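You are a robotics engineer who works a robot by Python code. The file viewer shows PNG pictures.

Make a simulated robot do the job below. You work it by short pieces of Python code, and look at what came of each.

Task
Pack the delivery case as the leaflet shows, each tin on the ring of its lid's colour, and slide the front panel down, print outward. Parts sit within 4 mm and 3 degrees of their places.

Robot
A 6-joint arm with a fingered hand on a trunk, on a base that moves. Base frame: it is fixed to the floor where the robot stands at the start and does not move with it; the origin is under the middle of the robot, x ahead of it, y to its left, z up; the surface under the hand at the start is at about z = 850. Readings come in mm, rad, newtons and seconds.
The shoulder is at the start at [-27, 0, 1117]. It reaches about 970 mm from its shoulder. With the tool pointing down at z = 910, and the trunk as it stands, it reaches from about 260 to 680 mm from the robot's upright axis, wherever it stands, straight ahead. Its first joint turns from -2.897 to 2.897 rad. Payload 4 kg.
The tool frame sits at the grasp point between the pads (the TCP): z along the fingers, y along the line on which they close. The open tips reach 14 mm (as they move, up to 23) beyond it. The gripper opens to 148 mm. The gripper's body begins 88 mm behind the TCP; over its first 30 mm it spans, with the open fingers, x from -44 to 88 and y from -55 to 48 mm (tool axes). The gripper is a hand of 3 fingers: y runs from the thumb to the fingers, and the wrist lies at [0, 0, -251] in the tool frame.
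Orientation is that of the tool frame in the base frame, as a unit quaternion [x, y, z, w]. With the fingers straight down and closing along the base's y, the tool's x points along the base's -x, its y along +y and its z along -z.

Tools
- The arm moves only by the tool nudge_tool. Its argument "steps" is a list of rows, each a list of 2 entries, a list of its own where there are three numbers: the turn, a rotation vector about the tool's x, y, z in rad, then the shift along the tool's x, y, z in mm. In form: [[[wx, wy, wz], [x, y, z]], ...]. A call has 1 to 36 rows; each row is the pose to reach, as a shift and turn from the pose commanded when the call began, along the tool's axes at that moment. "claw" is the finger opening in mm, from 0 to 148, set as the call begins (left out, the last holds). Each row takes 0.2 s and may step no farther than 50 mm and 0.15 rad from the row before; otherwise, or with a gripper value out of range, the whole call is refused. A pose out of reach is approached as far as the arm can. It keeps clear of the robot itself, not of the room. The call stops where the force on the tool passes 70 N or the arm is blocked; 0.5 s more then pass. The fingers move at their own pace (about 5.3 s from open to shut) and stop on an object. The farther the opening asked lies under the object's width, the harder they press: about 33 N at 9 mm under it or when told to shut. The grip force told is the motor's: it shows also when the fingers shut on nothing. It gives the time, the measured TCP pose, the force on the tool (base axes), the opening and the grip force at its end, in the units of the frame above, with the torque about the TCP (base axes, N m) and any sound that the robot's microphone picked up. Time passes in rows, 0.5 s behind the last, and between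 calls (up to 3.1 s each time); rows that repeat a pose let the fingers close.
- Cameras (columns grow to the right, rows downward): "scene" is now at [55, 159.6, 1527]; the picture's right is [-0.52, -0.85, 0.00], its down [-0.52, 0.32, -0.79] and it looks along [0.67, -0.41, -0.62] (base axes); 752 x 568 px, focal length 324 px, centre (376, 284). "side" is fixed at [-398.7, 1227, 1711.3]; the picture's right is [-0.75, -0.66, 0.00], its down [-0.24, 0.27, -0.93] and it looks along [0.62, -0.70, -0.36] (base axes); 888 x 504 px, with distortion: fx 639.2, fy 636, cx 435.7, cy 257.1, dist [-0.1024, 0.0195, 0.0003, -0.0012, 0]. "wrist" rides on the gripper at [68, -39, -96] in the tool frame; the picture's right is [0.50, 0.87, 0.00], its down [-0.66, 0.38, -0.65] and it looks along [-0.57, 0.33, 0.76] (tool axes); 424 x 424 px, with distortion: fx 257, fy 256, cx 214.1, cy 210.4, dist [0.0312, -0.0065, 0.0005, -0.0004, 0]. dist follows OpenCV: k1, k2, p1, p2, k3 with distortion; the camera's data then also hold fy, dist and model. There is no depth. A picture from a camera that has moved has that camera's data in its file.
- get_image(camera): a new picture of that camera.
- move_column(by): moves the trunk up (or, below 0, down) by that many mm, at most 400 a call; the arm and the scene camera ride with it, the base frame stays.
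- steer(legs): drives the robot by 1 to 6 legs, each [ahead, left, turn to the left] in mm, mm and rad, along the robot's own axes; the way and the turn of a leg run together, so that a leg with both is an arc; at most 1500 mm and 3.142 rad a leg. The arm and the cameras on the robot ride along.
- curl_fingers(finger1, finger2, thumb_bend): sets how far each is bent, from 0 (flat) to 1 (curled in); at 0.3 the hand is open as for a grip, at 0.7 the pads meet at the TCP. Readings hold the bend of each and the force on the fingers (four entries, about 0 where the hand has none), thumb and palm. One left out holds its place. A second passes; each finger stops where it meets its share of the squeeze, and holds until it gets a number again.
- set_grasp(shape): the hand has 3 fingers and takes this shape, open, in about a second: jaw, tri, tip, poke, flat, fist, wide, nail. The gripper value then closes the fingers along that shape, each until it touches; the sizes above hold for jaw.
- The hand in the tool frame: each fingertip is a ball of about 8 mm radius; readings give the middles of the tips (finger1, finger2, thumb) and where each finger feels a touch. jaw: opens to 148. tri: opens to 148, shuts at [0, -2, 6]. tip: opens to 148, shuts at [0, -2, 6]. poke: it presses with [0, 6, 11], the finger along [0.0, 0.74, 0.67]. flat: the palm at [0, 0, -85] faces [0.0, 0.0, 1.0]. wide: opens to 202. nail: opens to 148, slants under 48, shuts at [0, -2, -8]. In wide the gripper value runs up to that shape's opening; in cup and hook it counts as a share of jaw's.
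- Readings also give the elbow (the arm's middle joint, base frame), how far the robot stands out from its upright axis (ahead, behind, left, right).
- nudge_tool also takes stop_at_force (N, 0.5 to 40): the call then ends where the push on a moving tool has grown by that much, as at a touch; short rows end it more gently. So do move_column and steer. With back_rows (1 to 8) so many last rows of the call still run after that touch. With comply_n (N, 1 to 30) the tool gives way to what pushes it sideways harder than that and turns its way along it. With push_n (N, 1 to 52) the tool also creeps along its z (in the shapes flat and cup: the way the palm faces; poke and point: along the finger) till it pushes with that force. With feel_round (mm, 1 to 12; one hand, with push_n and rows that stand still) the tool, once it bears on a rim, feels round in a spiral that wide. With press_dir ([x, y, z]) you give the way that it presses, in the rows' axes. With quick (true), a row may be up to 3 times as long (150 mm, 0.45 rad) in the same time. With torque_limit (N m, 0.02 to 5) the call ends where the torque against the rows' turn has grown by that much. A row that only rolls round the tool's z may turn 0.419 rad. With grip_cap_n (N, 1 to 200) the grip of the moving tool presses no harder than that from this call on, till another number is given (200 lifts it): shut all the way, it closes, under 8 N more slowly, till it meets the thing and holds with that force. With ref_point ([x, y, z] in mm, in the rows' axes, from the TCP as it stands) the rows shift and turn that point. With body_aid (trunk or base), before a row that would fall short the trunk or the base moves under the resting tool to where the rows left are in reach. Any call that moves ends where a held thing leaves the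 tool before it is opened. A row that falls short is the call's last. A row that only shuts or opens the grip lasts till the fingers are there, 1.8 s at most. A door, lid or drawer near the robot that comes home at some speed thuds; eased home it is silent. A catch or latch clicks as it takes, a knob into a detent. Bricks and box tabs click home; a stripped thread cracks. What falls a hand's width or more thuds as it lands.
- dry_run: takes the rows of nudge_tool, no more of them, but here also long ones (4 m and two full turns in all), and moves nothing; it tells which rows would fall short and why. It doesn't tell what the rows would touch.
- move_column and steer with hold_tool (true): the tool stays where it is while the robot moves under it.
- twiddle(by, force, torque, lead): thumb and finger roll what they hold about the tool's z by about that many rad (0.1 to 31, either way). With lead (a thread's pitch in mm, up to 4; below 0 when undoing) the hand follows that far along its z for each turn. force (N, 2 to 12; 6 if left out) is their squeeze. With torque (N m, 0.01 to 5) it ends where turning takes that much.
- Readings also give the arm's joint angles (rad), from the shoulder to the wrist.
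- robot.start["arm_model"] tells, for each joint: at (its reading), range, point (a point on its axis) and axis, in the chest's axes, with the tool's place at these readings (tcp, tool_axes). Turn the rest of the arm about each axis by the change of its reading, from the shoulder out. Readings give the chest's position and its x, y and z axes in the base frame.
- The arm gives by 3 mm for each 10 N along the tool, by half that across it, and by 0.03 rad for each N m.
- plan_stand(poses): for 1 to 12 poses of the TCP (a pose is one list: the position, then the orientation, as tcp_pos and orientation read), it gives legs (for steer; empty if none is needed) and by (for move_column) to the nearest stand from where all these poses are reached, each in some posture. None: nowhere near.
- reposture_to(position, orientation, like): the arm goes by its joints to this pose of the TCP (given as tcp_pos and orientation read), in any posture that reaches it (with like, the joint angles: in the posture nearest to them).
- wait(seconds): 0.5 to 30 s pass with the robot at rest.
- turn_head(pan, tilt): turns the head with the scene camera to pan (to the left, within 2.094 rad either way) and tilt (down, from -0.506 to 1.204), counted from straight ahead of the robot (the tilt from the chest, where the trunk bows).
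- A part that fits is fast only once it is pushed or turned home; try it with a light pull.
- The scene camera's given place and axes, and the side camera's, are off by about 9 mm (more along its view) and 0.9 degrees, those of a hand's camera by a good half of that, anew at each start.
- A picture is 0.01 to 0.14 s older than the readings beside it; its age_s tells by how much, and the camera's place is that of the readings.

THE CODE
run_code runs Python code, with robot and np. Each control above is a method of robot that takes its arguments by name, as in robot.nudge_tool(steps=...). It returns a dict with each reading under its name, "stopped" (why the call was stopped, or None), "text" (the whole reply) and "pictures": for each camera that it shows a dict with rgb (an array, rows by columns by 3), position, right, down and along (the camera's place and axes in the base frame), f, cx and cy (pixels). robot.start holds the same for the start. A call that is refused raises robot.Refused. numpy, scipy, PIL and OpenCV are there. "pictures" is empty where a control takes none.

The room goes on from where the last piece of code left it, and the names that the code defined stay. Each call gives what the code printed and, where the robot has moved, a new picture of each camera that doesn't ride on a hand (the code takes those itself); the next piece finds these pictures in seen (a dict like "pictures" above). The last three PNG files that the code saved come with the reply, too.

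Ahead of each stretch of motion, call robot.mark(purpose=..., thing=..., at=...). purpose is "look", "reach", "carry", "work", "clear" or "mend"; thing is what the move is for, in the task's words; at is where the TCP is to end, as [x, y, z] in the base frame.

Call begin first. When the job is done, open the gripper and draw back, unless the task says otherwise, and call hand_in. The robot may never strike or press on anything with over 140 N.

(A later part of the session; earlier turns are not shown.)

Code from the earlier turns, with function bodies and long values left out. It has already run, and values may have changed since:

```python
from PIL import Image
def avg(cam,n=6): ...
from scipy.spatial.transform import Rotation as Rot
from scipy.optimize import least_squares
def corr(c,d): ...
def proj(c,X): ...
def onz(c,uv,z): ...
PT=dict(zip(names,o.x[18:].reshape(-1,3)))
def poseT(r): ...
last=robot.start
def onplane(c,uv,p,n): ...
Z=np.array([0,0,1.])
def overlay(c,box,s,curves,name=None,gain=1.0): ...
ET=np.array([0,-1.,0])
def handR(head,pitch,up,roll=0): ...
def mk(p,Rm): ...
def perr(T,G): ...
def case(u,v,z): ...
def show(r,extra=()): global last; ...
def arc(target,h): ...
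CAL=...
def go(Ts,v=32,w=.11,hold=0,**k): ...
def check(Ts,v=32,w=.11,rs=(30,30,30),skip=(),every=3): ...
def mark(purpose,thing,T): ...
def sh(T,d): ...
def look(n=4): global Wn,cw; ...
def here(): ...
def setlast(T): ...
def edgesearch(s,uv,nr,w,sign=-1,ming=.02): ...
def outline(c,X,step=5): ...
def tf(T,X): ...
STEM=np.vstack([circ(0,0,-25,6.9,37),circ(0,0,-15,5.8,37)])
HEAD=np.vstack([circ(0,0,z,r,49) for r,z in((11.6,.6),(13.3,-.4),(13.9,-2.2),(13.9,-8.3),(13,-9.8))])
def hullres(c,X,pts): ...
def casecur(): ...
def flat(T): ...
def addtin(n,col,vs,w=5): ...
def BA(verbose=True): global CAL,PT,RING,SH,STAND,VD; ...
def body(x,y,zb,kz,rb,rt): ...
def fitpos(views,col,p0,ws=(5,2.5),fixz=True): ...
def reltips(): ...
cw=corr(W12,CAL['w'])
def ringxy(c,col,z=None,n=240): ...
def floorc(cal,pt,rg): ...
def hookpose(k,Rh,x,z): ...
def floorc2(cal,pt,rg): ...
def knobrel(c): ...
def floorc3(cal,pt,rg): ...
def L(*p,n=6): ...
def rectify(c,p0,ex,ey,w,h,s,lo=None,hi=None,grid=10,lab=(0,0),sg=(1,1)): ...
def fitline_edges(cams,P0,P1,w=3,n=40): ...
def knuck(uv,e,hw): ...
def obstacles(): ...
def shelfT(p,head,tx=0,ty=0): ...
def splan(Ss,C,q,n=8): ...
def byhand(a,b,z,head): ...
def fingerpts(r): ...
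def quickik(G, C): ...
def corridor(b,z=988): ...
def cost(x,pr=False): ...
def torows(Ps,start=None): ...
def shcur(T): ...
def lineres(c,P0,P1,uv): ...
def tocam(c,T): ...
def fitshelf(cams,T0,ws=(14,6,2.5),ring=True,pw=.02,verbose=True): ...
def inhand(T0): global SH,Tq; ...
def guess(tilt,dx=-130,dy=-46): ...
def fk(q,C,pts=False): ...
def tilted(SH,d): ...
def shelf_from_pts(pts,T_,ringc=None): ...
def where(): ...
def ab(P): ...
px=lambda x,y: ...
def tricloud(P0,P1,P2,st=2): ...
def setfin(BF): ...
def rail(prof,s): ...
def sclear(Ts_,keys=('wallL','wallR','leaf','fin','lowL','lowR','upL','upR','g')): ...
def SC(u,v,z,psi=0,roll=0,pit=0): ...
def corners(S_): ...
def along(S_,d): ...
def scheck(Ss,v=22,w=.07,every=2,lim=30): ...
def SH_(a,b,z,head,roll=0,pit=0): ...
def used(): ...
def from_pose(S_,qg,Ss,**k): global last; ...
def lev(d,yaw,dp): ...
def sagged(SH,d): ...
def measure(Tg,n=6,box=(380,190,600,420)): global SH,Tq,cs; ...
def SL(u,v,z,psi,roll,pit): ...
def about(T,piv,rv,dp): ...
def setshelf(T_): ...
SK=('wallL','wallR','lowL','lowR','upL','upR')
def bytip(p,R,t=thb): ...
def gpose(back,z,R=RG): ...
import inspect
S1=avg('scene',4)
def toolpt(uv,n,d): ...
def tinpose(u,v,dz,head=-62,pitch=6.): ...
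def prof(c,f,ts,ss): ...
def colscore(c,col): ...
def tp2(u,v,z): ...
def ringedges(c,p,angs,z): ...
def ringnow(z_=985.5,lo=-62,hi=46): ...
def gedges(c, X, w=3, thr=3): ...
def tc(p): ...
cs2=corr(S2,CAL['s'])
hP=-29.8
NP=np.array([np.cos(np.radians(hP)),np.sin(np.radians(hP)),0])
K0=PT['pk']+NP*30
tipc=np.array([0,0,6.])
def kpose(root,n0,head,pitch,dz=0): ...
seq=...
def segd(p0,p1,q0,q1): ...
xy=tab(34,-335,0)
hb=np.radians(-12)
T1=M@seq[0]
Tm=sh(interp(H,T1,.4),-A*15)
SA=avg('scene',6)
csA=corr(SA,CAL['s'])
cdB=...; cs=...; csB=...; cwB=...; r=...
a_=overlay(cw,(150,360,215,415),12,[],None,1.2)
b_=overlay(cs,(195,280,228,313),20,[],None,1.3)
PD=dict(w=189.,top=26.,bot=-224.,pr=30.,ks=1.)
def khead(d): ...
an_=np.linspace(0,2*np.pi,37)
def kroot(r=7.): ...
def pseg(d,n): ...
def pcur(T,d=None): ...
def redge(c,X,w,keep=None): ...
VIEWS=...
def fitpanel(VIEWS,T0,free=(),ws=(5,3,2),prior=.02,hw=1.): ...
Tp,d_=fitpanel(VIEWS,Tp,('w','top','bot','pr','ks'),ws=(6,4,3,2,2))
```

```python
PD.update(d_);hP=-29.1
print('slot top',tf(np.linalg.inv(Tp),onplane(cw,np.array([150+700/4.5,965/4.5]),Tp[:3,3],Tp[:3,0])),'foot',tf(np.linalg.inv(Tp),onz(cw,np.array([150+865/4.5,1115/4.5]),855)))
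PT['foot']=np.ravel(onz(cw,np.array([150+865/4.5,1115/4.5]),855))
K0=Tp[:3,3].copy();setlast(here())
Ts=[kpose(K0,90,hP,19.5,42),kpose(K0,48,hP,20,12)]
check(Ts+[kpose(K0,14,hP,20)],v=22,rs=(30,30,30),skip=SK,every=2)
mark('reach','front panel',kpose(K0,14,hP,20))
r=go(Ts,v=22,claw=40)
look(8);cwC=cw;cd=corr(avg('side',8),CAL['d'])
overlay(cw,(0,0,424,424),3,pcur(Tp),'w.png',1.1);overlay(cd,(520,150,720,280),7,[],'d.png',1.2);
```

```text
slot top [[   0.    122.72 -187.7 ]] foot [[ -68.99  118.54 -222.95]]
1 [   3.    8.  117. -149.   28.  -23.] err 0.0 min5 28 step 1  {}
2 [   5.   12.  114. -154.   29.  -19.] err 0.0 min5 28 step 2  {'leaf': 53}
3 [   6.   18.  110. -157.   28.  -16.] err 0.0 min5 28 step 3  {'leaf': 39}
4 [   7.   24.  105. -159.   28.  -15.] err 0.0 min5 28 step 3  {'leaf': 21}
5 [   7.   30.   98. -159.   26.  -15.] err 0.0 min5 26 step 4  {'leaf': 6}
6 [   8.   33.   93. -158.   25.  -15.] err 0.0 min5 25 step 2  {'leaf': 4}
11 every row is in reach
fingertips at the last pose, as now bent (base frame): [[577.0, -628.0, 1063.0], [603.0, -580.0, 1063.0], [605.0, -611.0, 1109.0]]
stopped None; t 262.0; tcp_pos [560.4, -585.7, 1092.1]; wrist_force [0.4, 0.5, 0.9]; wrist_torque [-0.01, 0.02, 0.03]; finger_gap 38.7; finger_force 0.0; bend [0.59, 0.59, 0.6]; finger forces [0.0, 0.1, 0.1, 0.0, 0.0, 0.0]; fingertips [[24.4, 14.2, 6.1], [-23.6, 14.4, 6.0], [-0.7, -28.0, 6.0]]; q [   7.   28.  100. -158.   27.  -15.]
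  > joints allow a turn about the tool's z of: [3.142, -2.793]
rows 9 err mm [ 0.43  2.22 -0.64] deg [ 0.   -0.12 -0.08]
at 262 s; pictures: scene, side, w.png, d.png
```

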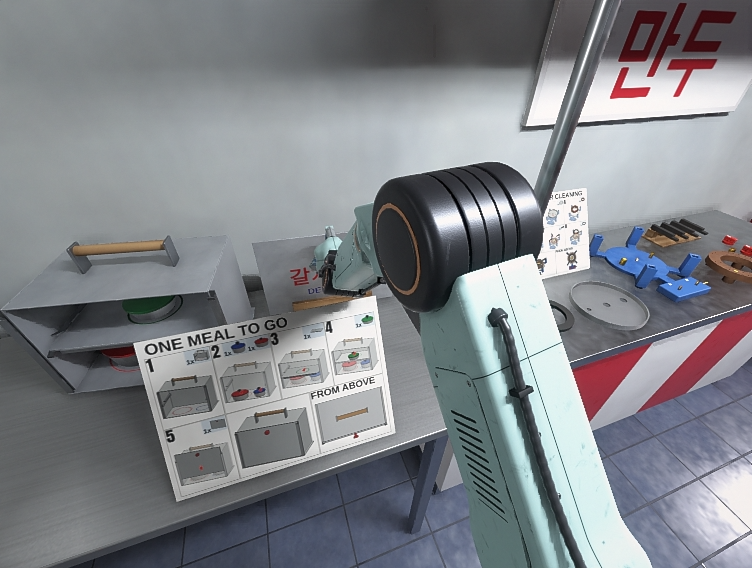

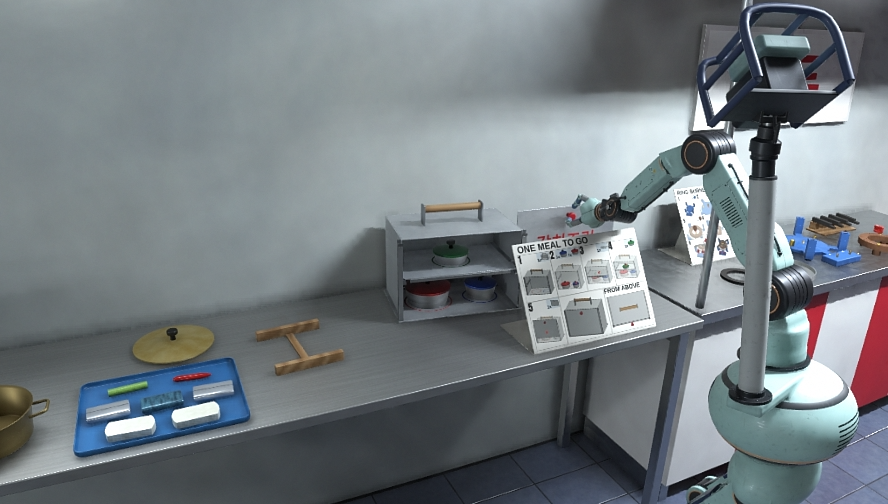

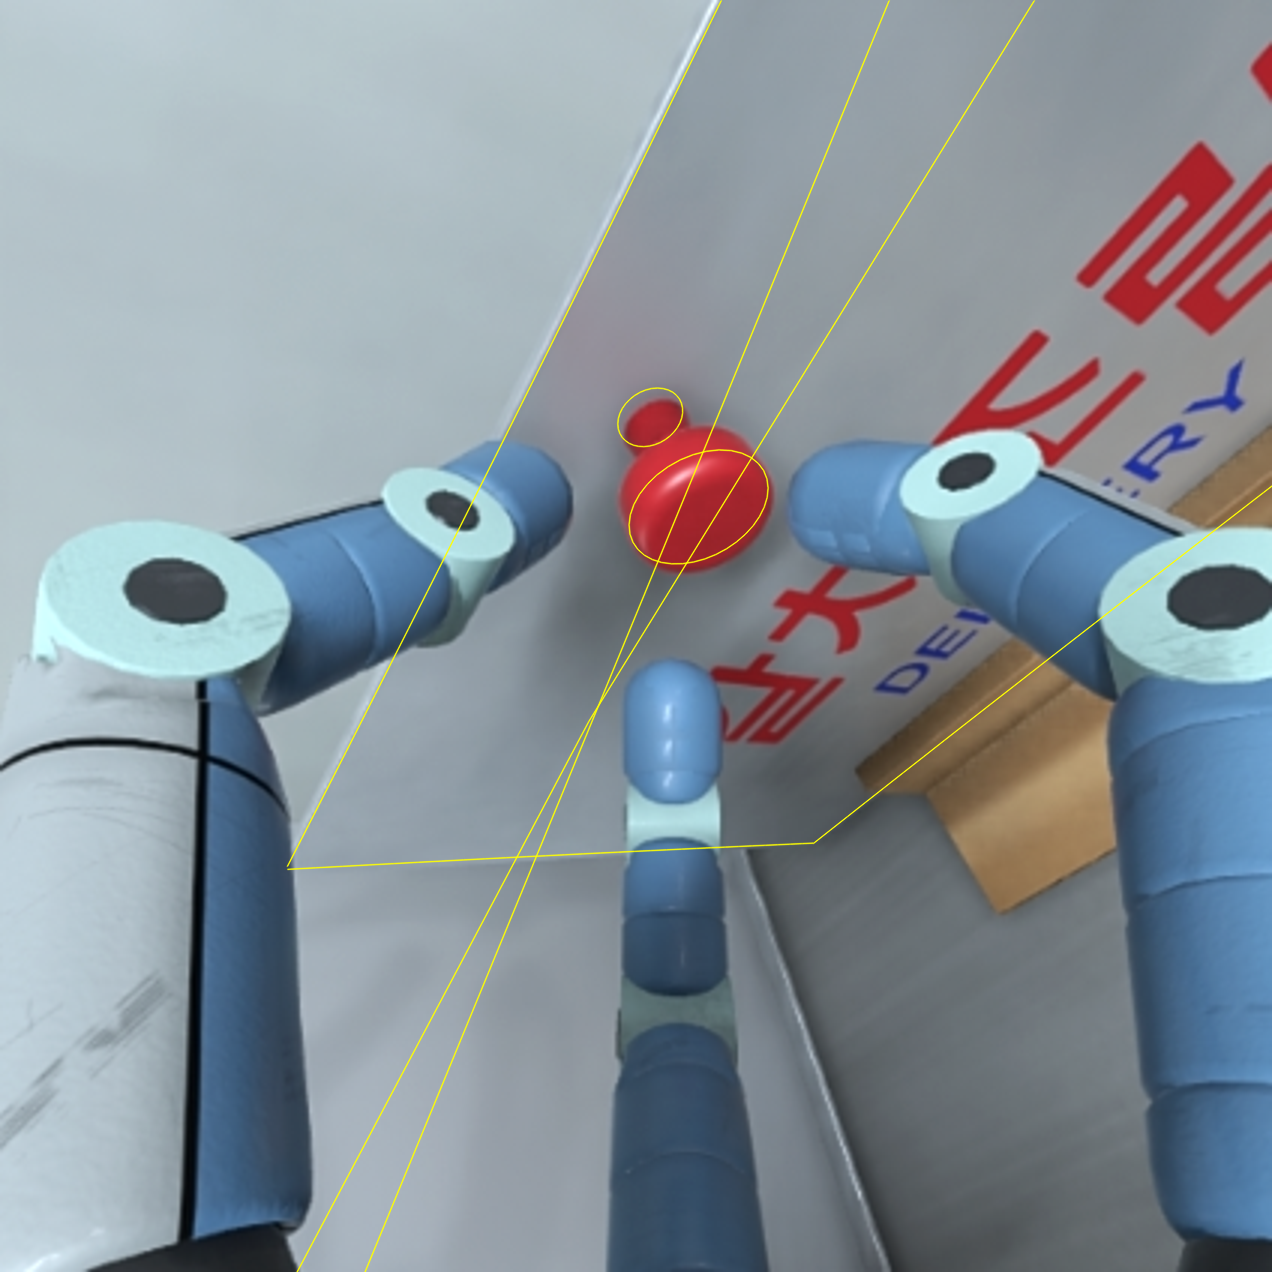

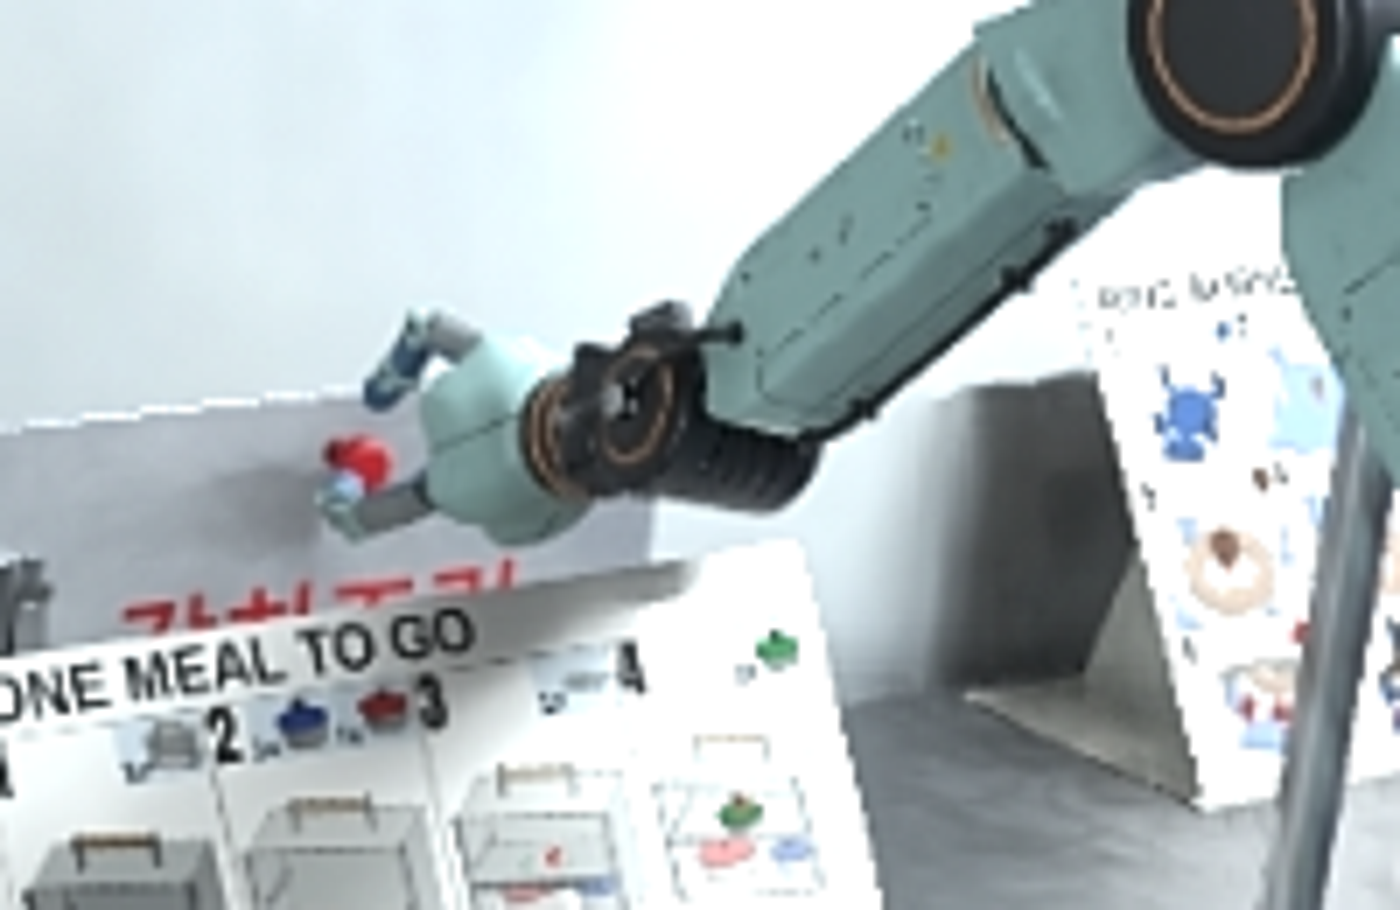

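```python
src=inspect.getsource(fitpanel).replace("nr@ax>.2","nr@ax<-.1");exec(src);FPSRC=src
def pcur(T,d=None,c=None):
    d=d or PD;cv=[tf(T,np.linspace(*np.array(pseg(d,n),float),60)) for n in 'TLRB']+[tf(T,kroot()),tf(T,kroot(13.9*d['ks'])+[-d['pr']+2.8,0,0])]
    return vis(c,cv) if c else cv
def vis(c,cv):
    out=[]
    for X in cv:
        X=np.atleast_2d(X);D_=X-c['position'];m=(D_@c['along'])/np.linalg.norm(D_,axis=1)>.55
        if m.any(): out.append(X[m])
    return out
V2=[(cwC,dict(T=(.42,.7),L=(.05,.5),B=(.01,.14)),1),(cwB,dict(T=(.02,.8),L=(.05,.98),B=(.01,.16)),1)]
Tp2,d2=fitpanel(V2+VIEWS[1:],Tp,('w','top','bot','pr','ks'),ws=(5,3,2,2))
Tp3,d3=fitpanel(V2,Tp2,('w','top','bot','pr','ks'),ws=(5,3,2,2))
PD.update(d2)
Tp4,d4=fitpanel(V2[:1],Tp2,(),ws=(3,2,2))
overlay(cw,(100,60,330,290),5,pcur(Tp2,d2,cw),'w.png',1.1);
```

```text
dx [-2.48  0.73 -1.01 -0.03 -0.45 -0.02 -1.38  2.71  1.57 -2.84  0.51] [('T', 11, 0.05), ('L', 25, 0.17), ('B', 8, 0.16), ('h', 110, 0.19), ('s', 31, 0.14), ('T', 42, 0.2), ('L', 48, 0.31), ('B', 9, 0.2), ('h', 63, 0.68), ('s', 19, 0.34), ('T', 16, 0.29), ('L', 38, 0.14), ('T', 25, 0.21), ('R', 34, 0.07), ('T', 37, 0.26), ('L', 11, 0.48), ('R', 11, 0.34), ('h', 20, 0.38), ('s', 7, 0.61), ('T', 57, 0.21), ('L', 8, 0.61), ('R', 34, 0.08), ('h', 22, 0.13), ('s', 6, 0.47)]
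[ 605.04 -612.16 1077.65] yaw,lean,roll [-29.11  -1.    -0.08] {'w': np.float64(189.5), 'top': np.float64(28.87), 'bot': np.float64(-221.78), 'pr': np.float64(29.06), 'ks': np.float64(1.0)}
dx [-1.48 -0.66  0.92  0.19  0.25  0.03 -4.1   2.7   5.53 -3.27  0.29] [('T', 11, 0.37), ('L', 25, 0.12), ('B', 8, 0.11), ('h', 110, 0.15), ('s', 31, 0.1), ('T', 42, 0.12), ('L', 50, 0.17), ('B', 9, 0.06), ('h', 64, 0.49), ('s', 19, 0.35)]
[ 603.41 -612.01 1078.55] yaw,lean,roll [-29.08  -0.74   0.11] {'w': np.float64(186.79), 'top': np.float64(28.86), 'bot': np.float64(-217.82), 'pr': np.float64(28.63), 'ks': np.float64(0.98)}
dx [-0.16 -0.03  0.03  0.07  0.11 -0.02] [('T', 11, 0.08), ('L', 25, 0.12), ('B', 8, 0.18), ('h', 110, 0.16), ('s', 31, 0.08)]
[ 604.88 -612.11 1077.68] yaw,lean,roll [-29.13  -0.89  -0.01] {'w': np.float64(189.5), 'top': np.float64(28.87), 'bot': np.float64(-221.78), 'pr': np.float64(29.06), 'ks': np.float64(1.0)}
at 262 s; pictures: w.png
```

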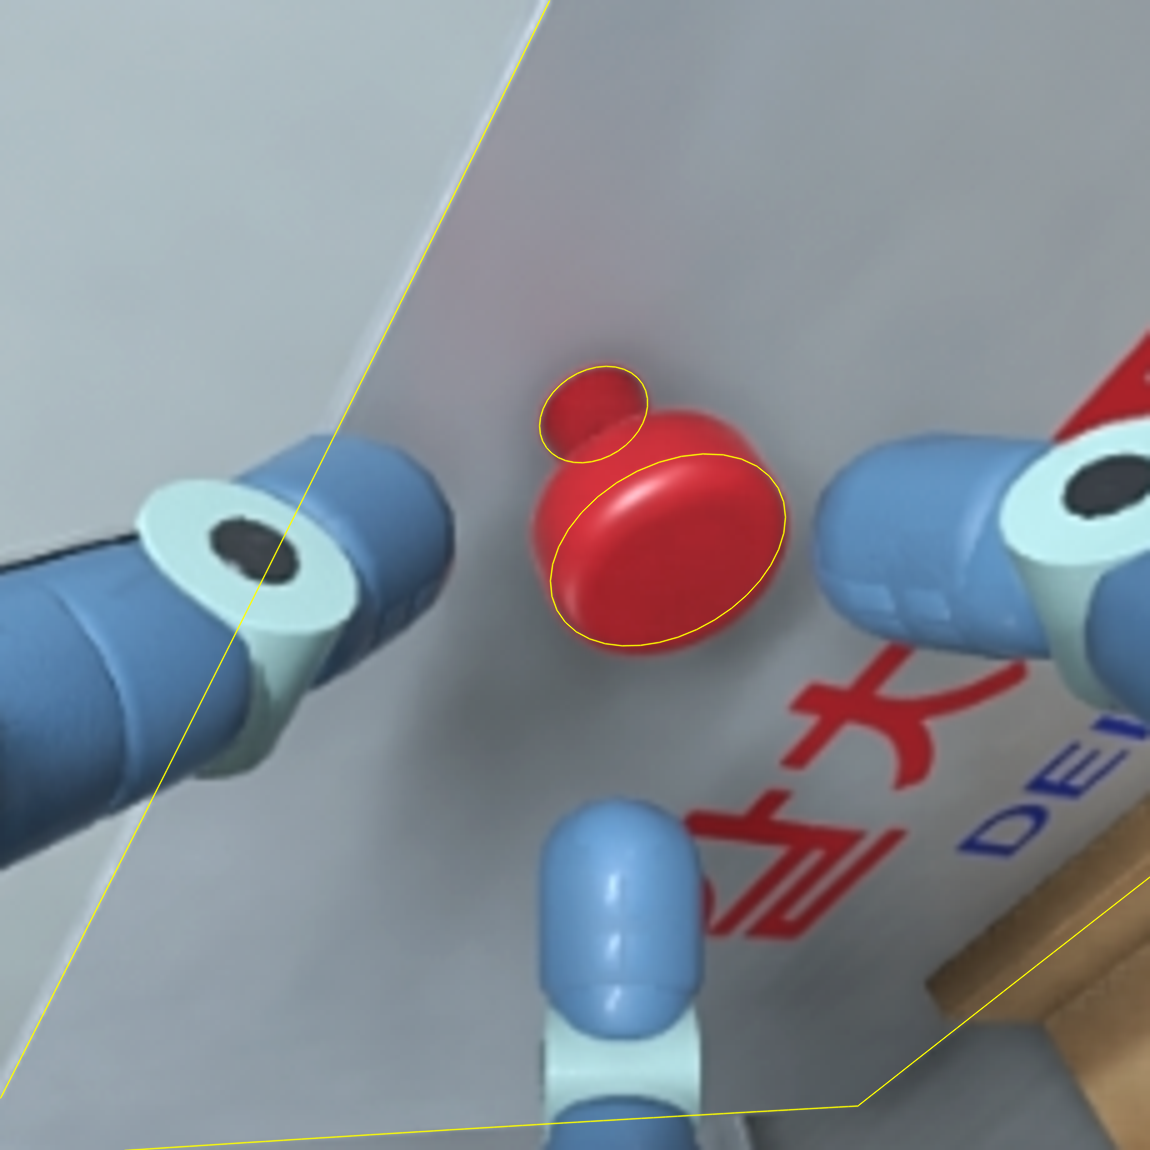

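```python
Tp=Tp4;K0=Tp[:3,3].copy();setlast(here())
Ts=[kpose(K0,36,hP,19.8,2.5),kpose(K0,18,hP,18.7)]
mark('reach','front panel',Ts[-1])
r=go(Ts,v=9,stop_at_force=None) if False else go(Ts,v=9)
look(8);cwD=cw;cd=corr(avg('side',8),CAL['d'])
Tp5,_=fitpanel([(cw,dict(T=(.52,.66),L=(.1,.45),B=(.01,.14)),1)],Tp,(),ws=(3,2,2),prior=.2)
print(tf(np.linalg.inv(Tp5)@here(),np.array(last['fingertips'])),tf(np.linalg.inv(Tp)@here(),np.array(last['fingertips'])))
overlay(cw,(0,0,424,424),3,pcur(Tp5,None,cw),'w.png',1.1);overlay(cd,(520,150,720,280),7,[],'d.png',1.2);
```

```text
stopped None; t 263.4; tcp_pos [584.5, -601.5, 1079.0]; wrist_force [-0.1, 0.2, 0.0]; wrist_torque [-0.02, 0.0, -0.01]; finger_gap 38.7; finger_force 0.0; bend [0.59, 0.59, 0.6]; finger forces [0.1, 0.0, 0.0, 0.0, 0.1, 0.0]; fingertips [[24.4, 14.2, 6.1], [-23.6, 14.4, 6.0], [-0.7, -28.0, 6.0]]; q [   8.   32.   95. -160.   27.  -14.]
  > joints allow a turn about the tool's z of: [3.142, -2.793]
rows 6 err mm [ 0.31 -0.91 -0.6 ] deg [0.05 0.61 0.29]
dx [ 1.28  0.46  0.07 -0.1   0.33 -0.03] [('T', 8, 0.05), ('L', 20, 0.1), ('B', 8, 0.16), ('h', 128, 0.27), ('s', 34, 0.19)]
[ 606.22 -612.33 1077.77] yaw,lean,roll [-29.16  -0.56  -0.11] {'w': np.float64(189.5), 'top': np.float64(28.87), 'bot': np.float64(-221.78), 'pr': np.float64(29.06), 'ks': np.float64(1.0)}
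[[-23.36 -25.85 -13.94]
 [-23.75  22.15 -14.18]
 [ -9.29  -0.6   25.76]] [[-22.17 -25.4  -13.68]
 [-22.55  22.6  -14.01]
 [ -7.87  -0.1   25.89]]
at 264 s; pictures: scene, side, w.png, d.png
```

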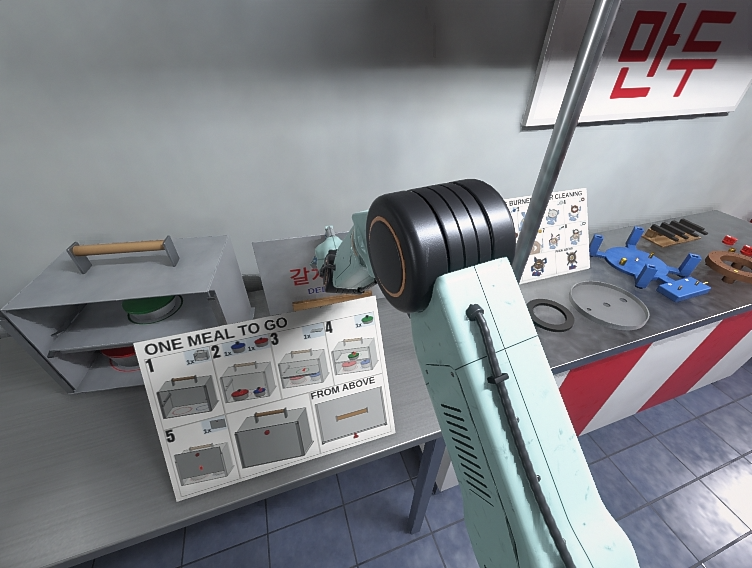

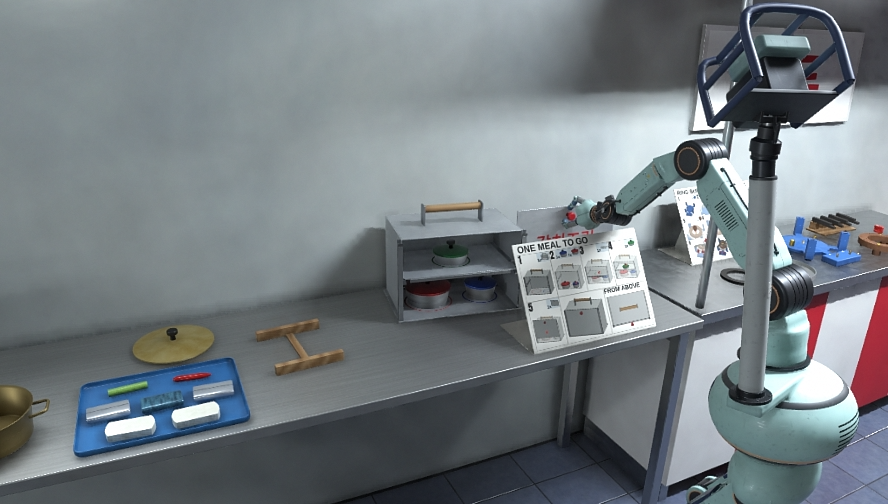

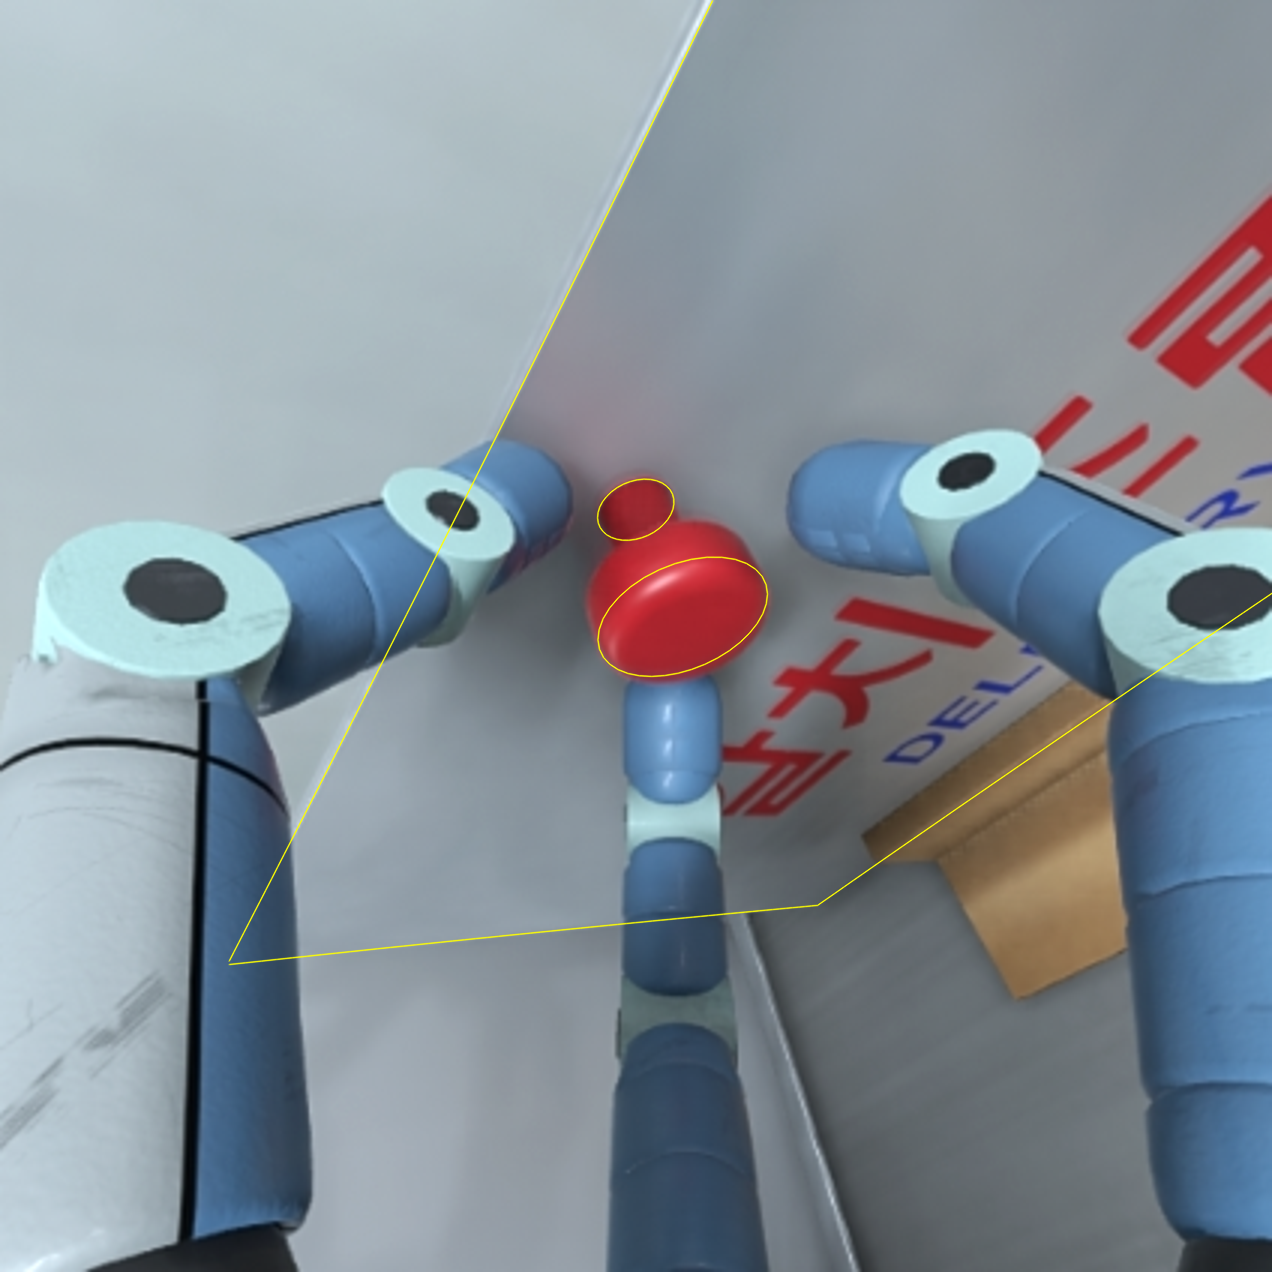

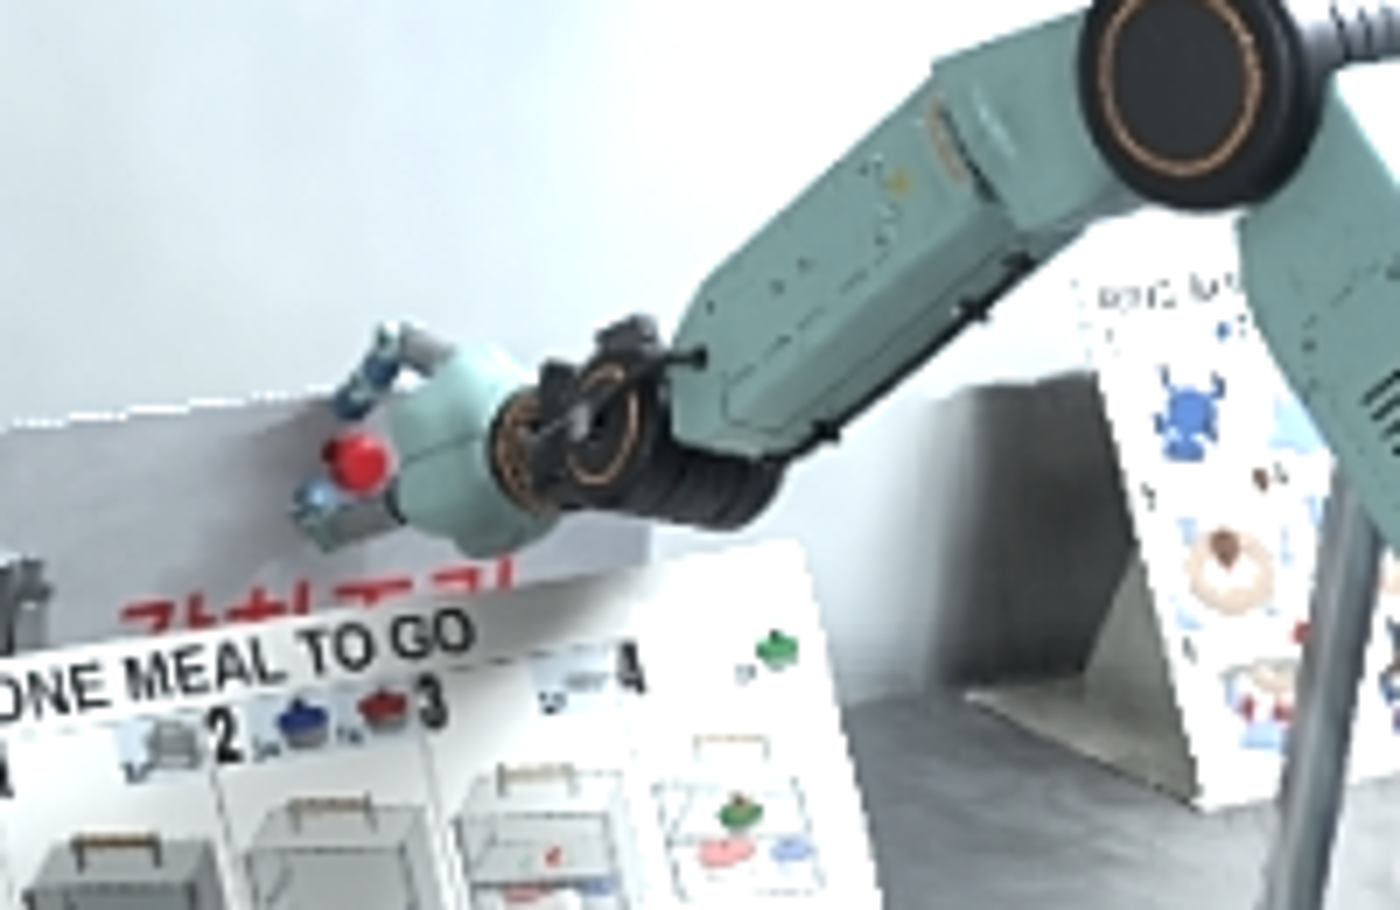

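```python
Tp=Tp5;H=here();setlast(H)
Tg=sh(H,Tp[:3,:3]@[3.8,1.3,.8])
r=go([Tg],v=1.5,hold=5,claw=0,grip_cap_n=12)
look(8);cwE=cw
Tp5,_=fitpanel([(cw,dict(T=(.52,.66),L=(.1,.45),B=(.01,.14)),0)],Tp,(),ws=(6,3,2),prior=.3)
print(tf(np.linalg.inv(Tp5)@here(),np.array(last['fingertips'])))
overlay(cw,(0,0,424,424),3,pcur(Tp5,None,cw)+[PT['foot']],'w.png',1.1);
```

```text
stopped None; t 266.6; tcp_pos [588.6, -602.3, 1079.9]; wrist_force [-0.3, -0.7, -0.6]; wrist_torque [0.09, 0.09, 0.03]; finger_gap 21.2; finger_force 12.2; bend [0.65, 0.64, 0.65]; finger forces [11.8, 12.6, 0.0, 0.1, 9.1, 0.0]; fingertips [[15.3, 9.5, 5.7], [-17.5, 9.8, 5.7], [-0.2, -15.4, 4.4]]; q [   8.   33.   94. -160.   27.  -14.]
  > mean force: [-0.64, -0.46, 0.04]
  > touch: [[11.2, 6.4, 5.4], [-12.8, 8.3, 6.6], [-0.9, -11.8, 1.2]]
  > joints allow a turn about the tool's z of: [3.142, -2.793]
rows 10 err mm [0.46 0.08 0.09] deg [-0.11 -0.28 -0.05]
dx [4.11 0.05 0.7  0.03 0.1  0.5 ] [('T', 8, 0.04), ('L', 19, 0.05), ('B', 8, 0.13)]
[ 609.82 -614.29 1078.51] yaw,lean,roll [-28.66  -0.46  -0.09] {'w': np.float64(189.5), 'top': np.float64(28.87), 'bot': np.float64(-221.78), 'pr': np.float64(29.06), 'ks': np.float64(1.0)}
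[[-21.48 -15.01  -9.11]
 [-21.42  17.79  -9.5 ]
 [-14.35   0.53  14.76]]
at 267 s; pictures: scene, side, w.png
```

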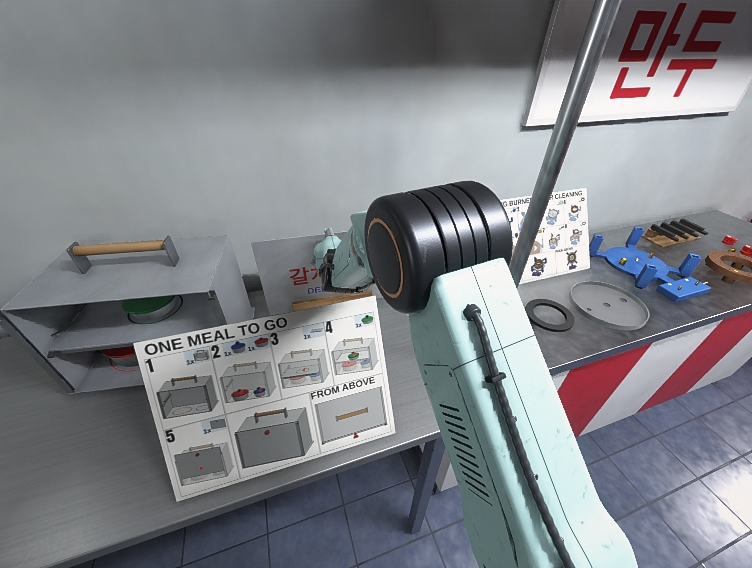

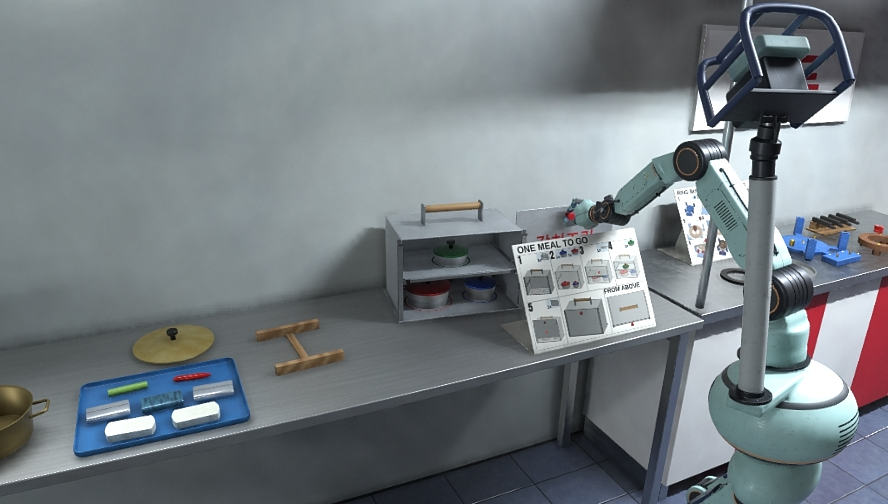

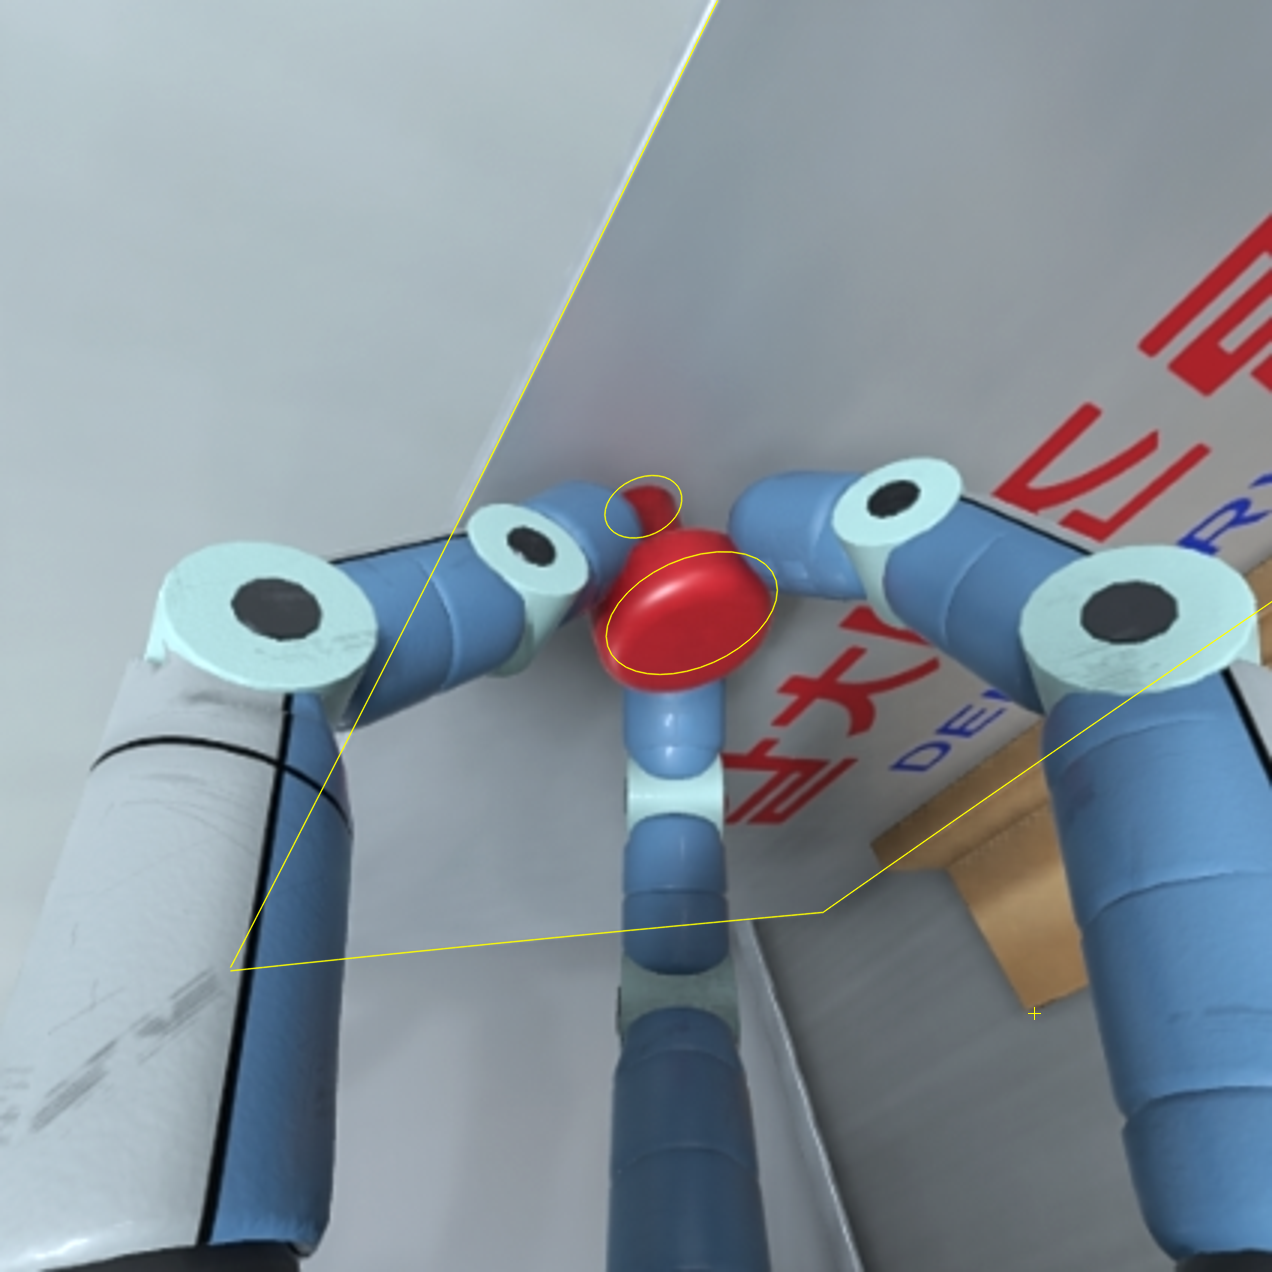

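```python
H=here();setlast(H);pc=tf(H,tipc[None])[0];VP=np.cross(Z,NP)
def hp(T): z=T[:3,2];return np.degrees([np.arctan2(z[1],z[0]),-np.arcsin(z[2]),np.arcsin(-T[2,0])])
print(hp(H))
def cpose(p,head,pitch,roll=0): return bytip(p,handR(head,pitch,ET,roll),tipc)
Ts=[cpose(pc+Z*20+VP*7,-29.4,15),cpose(pc+Z*58+VP*20,-30.8,10)]
check(Ts,v=10,w=.04,rs=(18,18,16),skip=SK,every=2)
mark('carry','front panel',kpose(case(-3,0,1345),9,-33.4,0))
r=go(Ts,v=10,w=.04)
look(4);cs=corr(avg('scene',4),CAL['s']);cd=corr(avg('side',4),CAL['d'])
overlay(cw,(0,0,424,424),3,[PT['foot']],'w.png',1.1);
```

```text
[-29.03  18.96  -0.27]
1 [   7.   33.   94. -159.   27.  -14.] err 0.0 min5 27 step 0  {'leaf': 0}
2 [   7.   32.   94. -159.   30.  -14.] err 0.0 min5 29 step 2  {'leaf': 0}
3 [   6.   31.   95. -158.   33.  -15.] err 0.0 min5 31 step 1  {'leaf': 2}
4 [   5.   31.   94. -155.   34.  -17.] err 0.0 min5 33 step 1  {'leaf': 8}
5 [   4.   30.   94. -154.   35.  -18.] err 0.0 min5 34 step 1  {'leaf': 13}
9 every row is in reach
fingertips at the last pose, as now bent (base frame): [[594.0, -600.0, 1128.0], [609.0, -571.0, 1127.0], [604.0, -588.0, 1151.0]]
stopped None; t 268.7; tcp_pos [597.0, -585.4, 1137.4]; wrist_force [0.4, 0.6, -2.9]; wrist_torque [0.02, 0.02, 0.02]; finger_gap 16.6; finger_force 12.2; bend [0.69, 0.68, 0.67]; finger forces [9.9, 10.0, 0.1, 0.0, 2.0, 0.0]; fingertips [[10.2, 6.0, 4.1], [-12.7, 6.6, 4.4], [-0.2, -7.5, 2.8]]; q [   5.   30.   95. -155.   35.  -18.]
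  > touch: [[5.9, 6.4, 3.0], [-7.9, 5.8, 2.5], [-0.8, -5.3, 0.3]]
  > joints allow a turn about the tool's z of: [3.316, -2.618]
rows 9 err mm [-2.07 -0.38  0.29] deg [-0.01 -0.01  0.08]
at 269 s; pictures: scene, side, w.png
```

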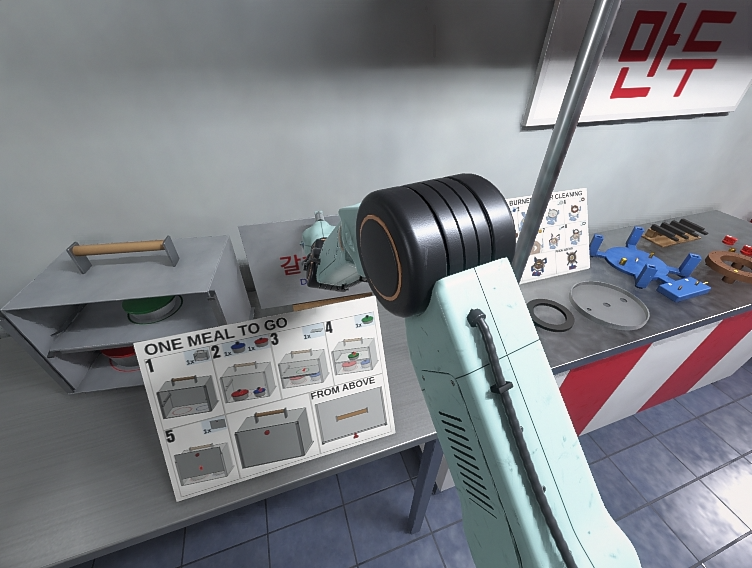

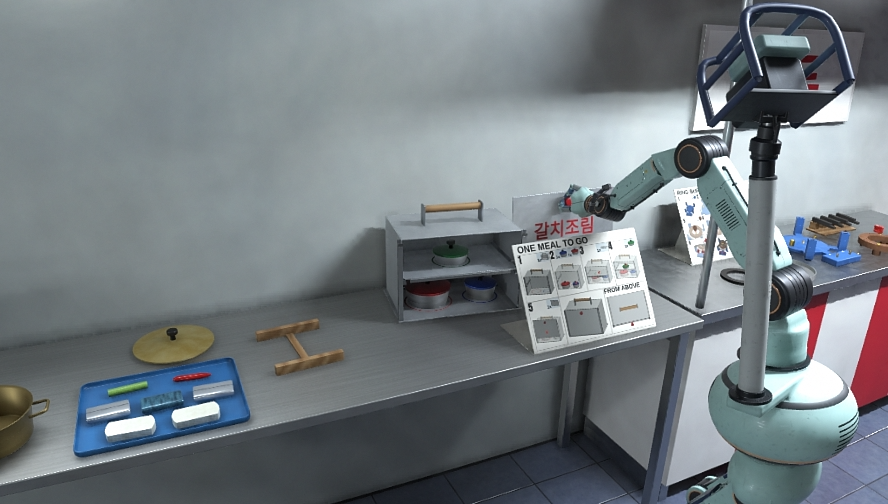

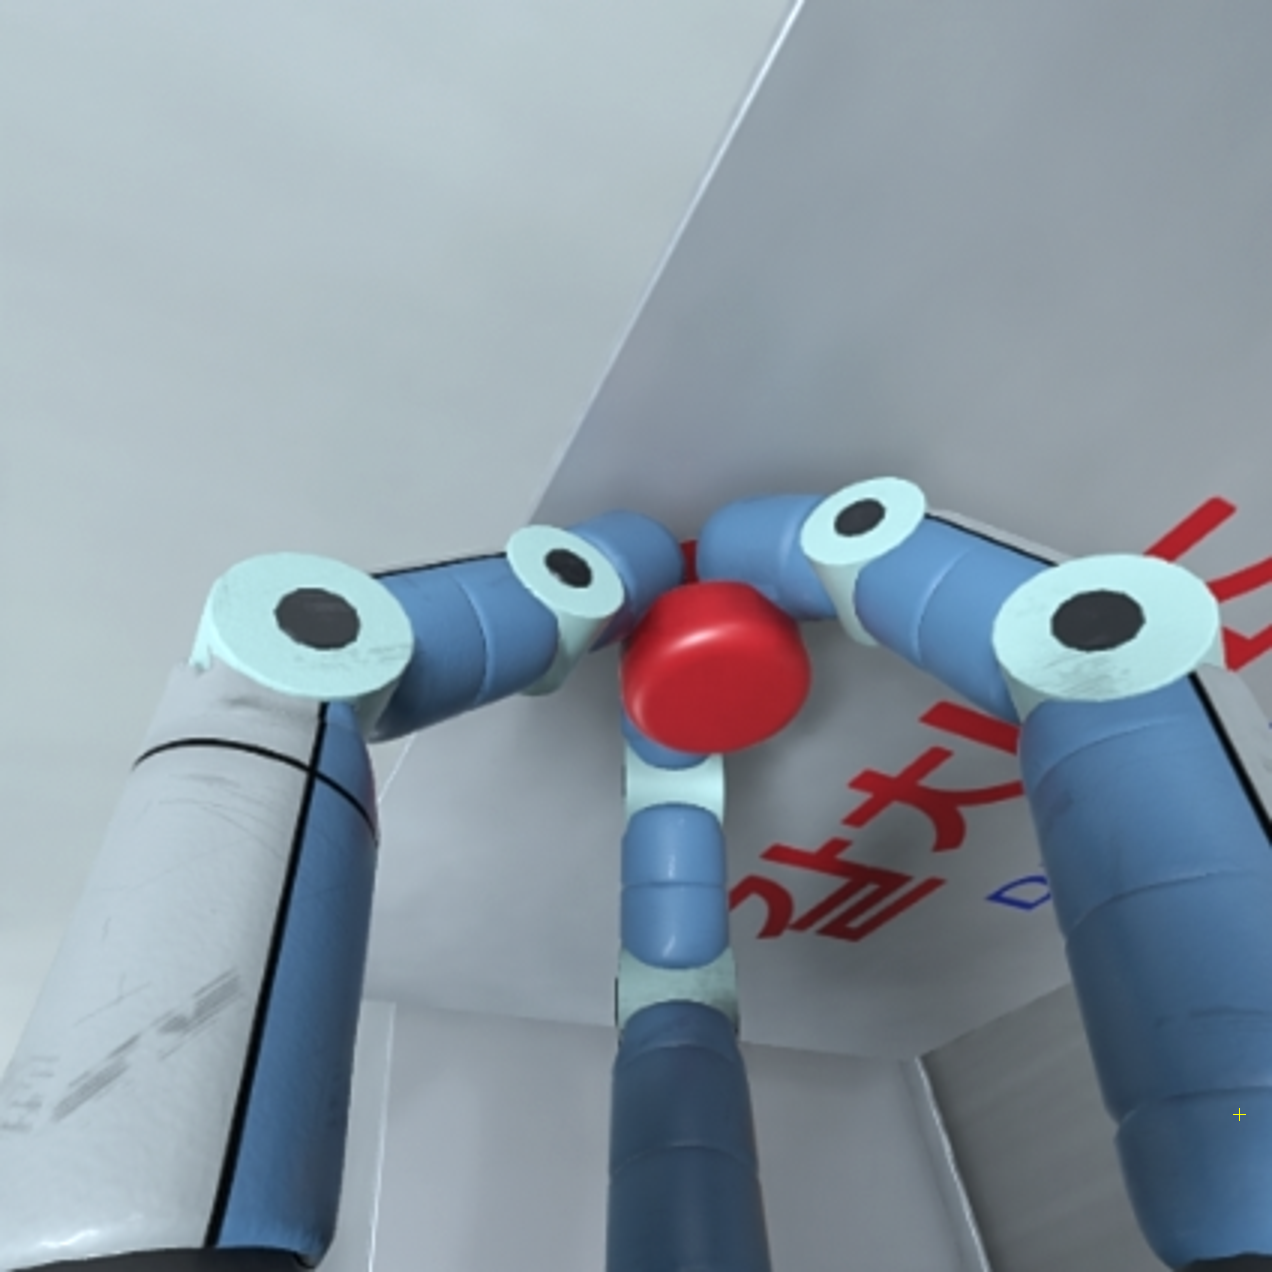

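```python
cwF0=cw;look(6);cwF=cw;cs=corr(avg('scene',4),CAL['s']);cd=corr(avg('side',4),CAL['d']);H=here()
T0=mk(tf(H,np.array([[-1,5,12.]]))[0],Rot.from_euler('ZY',[-30.8,10],degrees=True).as_matrix())
sg=dict(T=(.5,.66),L=(.15,.45),L2=(.68,.95),B=(.02,.2))
for c_ in (cwF0,cwF):
    Tq_,_=fitpanel([(c_,sg,1)],T0,(),ws=(14,8,4,2,2),prior=.05)
    print((np.linalg.inv(H)@Tq_).round(3))
Tp=Tq_
overlay(cw,(0,0,424,424),3,pcur(Tp,None,cw),'w.png',1.1);overlay(cs,(200,170,420,340),6,pcur(Tp,None,cs),'s.png',1.1);
```

```text
dx [ 1.58  1.14 -0.08 -2.18 -5.28  0.06] [('T', 7, 0.3), ('L', 17, 0.1), ('L', 8, 4.34), ('h', 128, 0.15), ('s', 6, 0.58)]
[ 609.14 -589.89 1130.41] yaw,lean,roll [-30.64   4.73  -2.17] {'w': np.float64(189.5), 'top': np.float64(28.87), 'bot': np.float64(-221.78), 'pr': np.float64(29.06), 'ks': np.float64(1.0)}
[[-0.   -1.   -0.04 -2.13]
 [-0.09  0.04 -0.99  5.08]
 [ 1.    0.   -0.09 13.58]
 [ 0.    0.    0.    1.  ]]
dx [ 1.59  1.18 -0.03 -2.23 -5.44  0.09] [('T', 7, 0.4), ('L', 17, 0.11), ('L', 4, 3.97), ('B', 1, 7.85), ('h', 128, 0.17), ('s', 7, 0.63)]
[ 609.18 -589.86 1130.45] yaw,lean,roll [-30.6    4.57  -2.21] {'w': np.float64(189.5), 'top': np.float64(28.87), 'bot': np.float64(-221.78), 'pr': np.float64(29.06), 'ks': np.float64(1.0)}
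[[-0.   -1.   -0.04 -2.18]
 [-0.09  0.04 -0.99  5.04]
 [ 1.    0.   -0.09 13.59]
 [ 0.    0.    0.    1.  ]]
at 269 s; pictures: w.png, s.png
```

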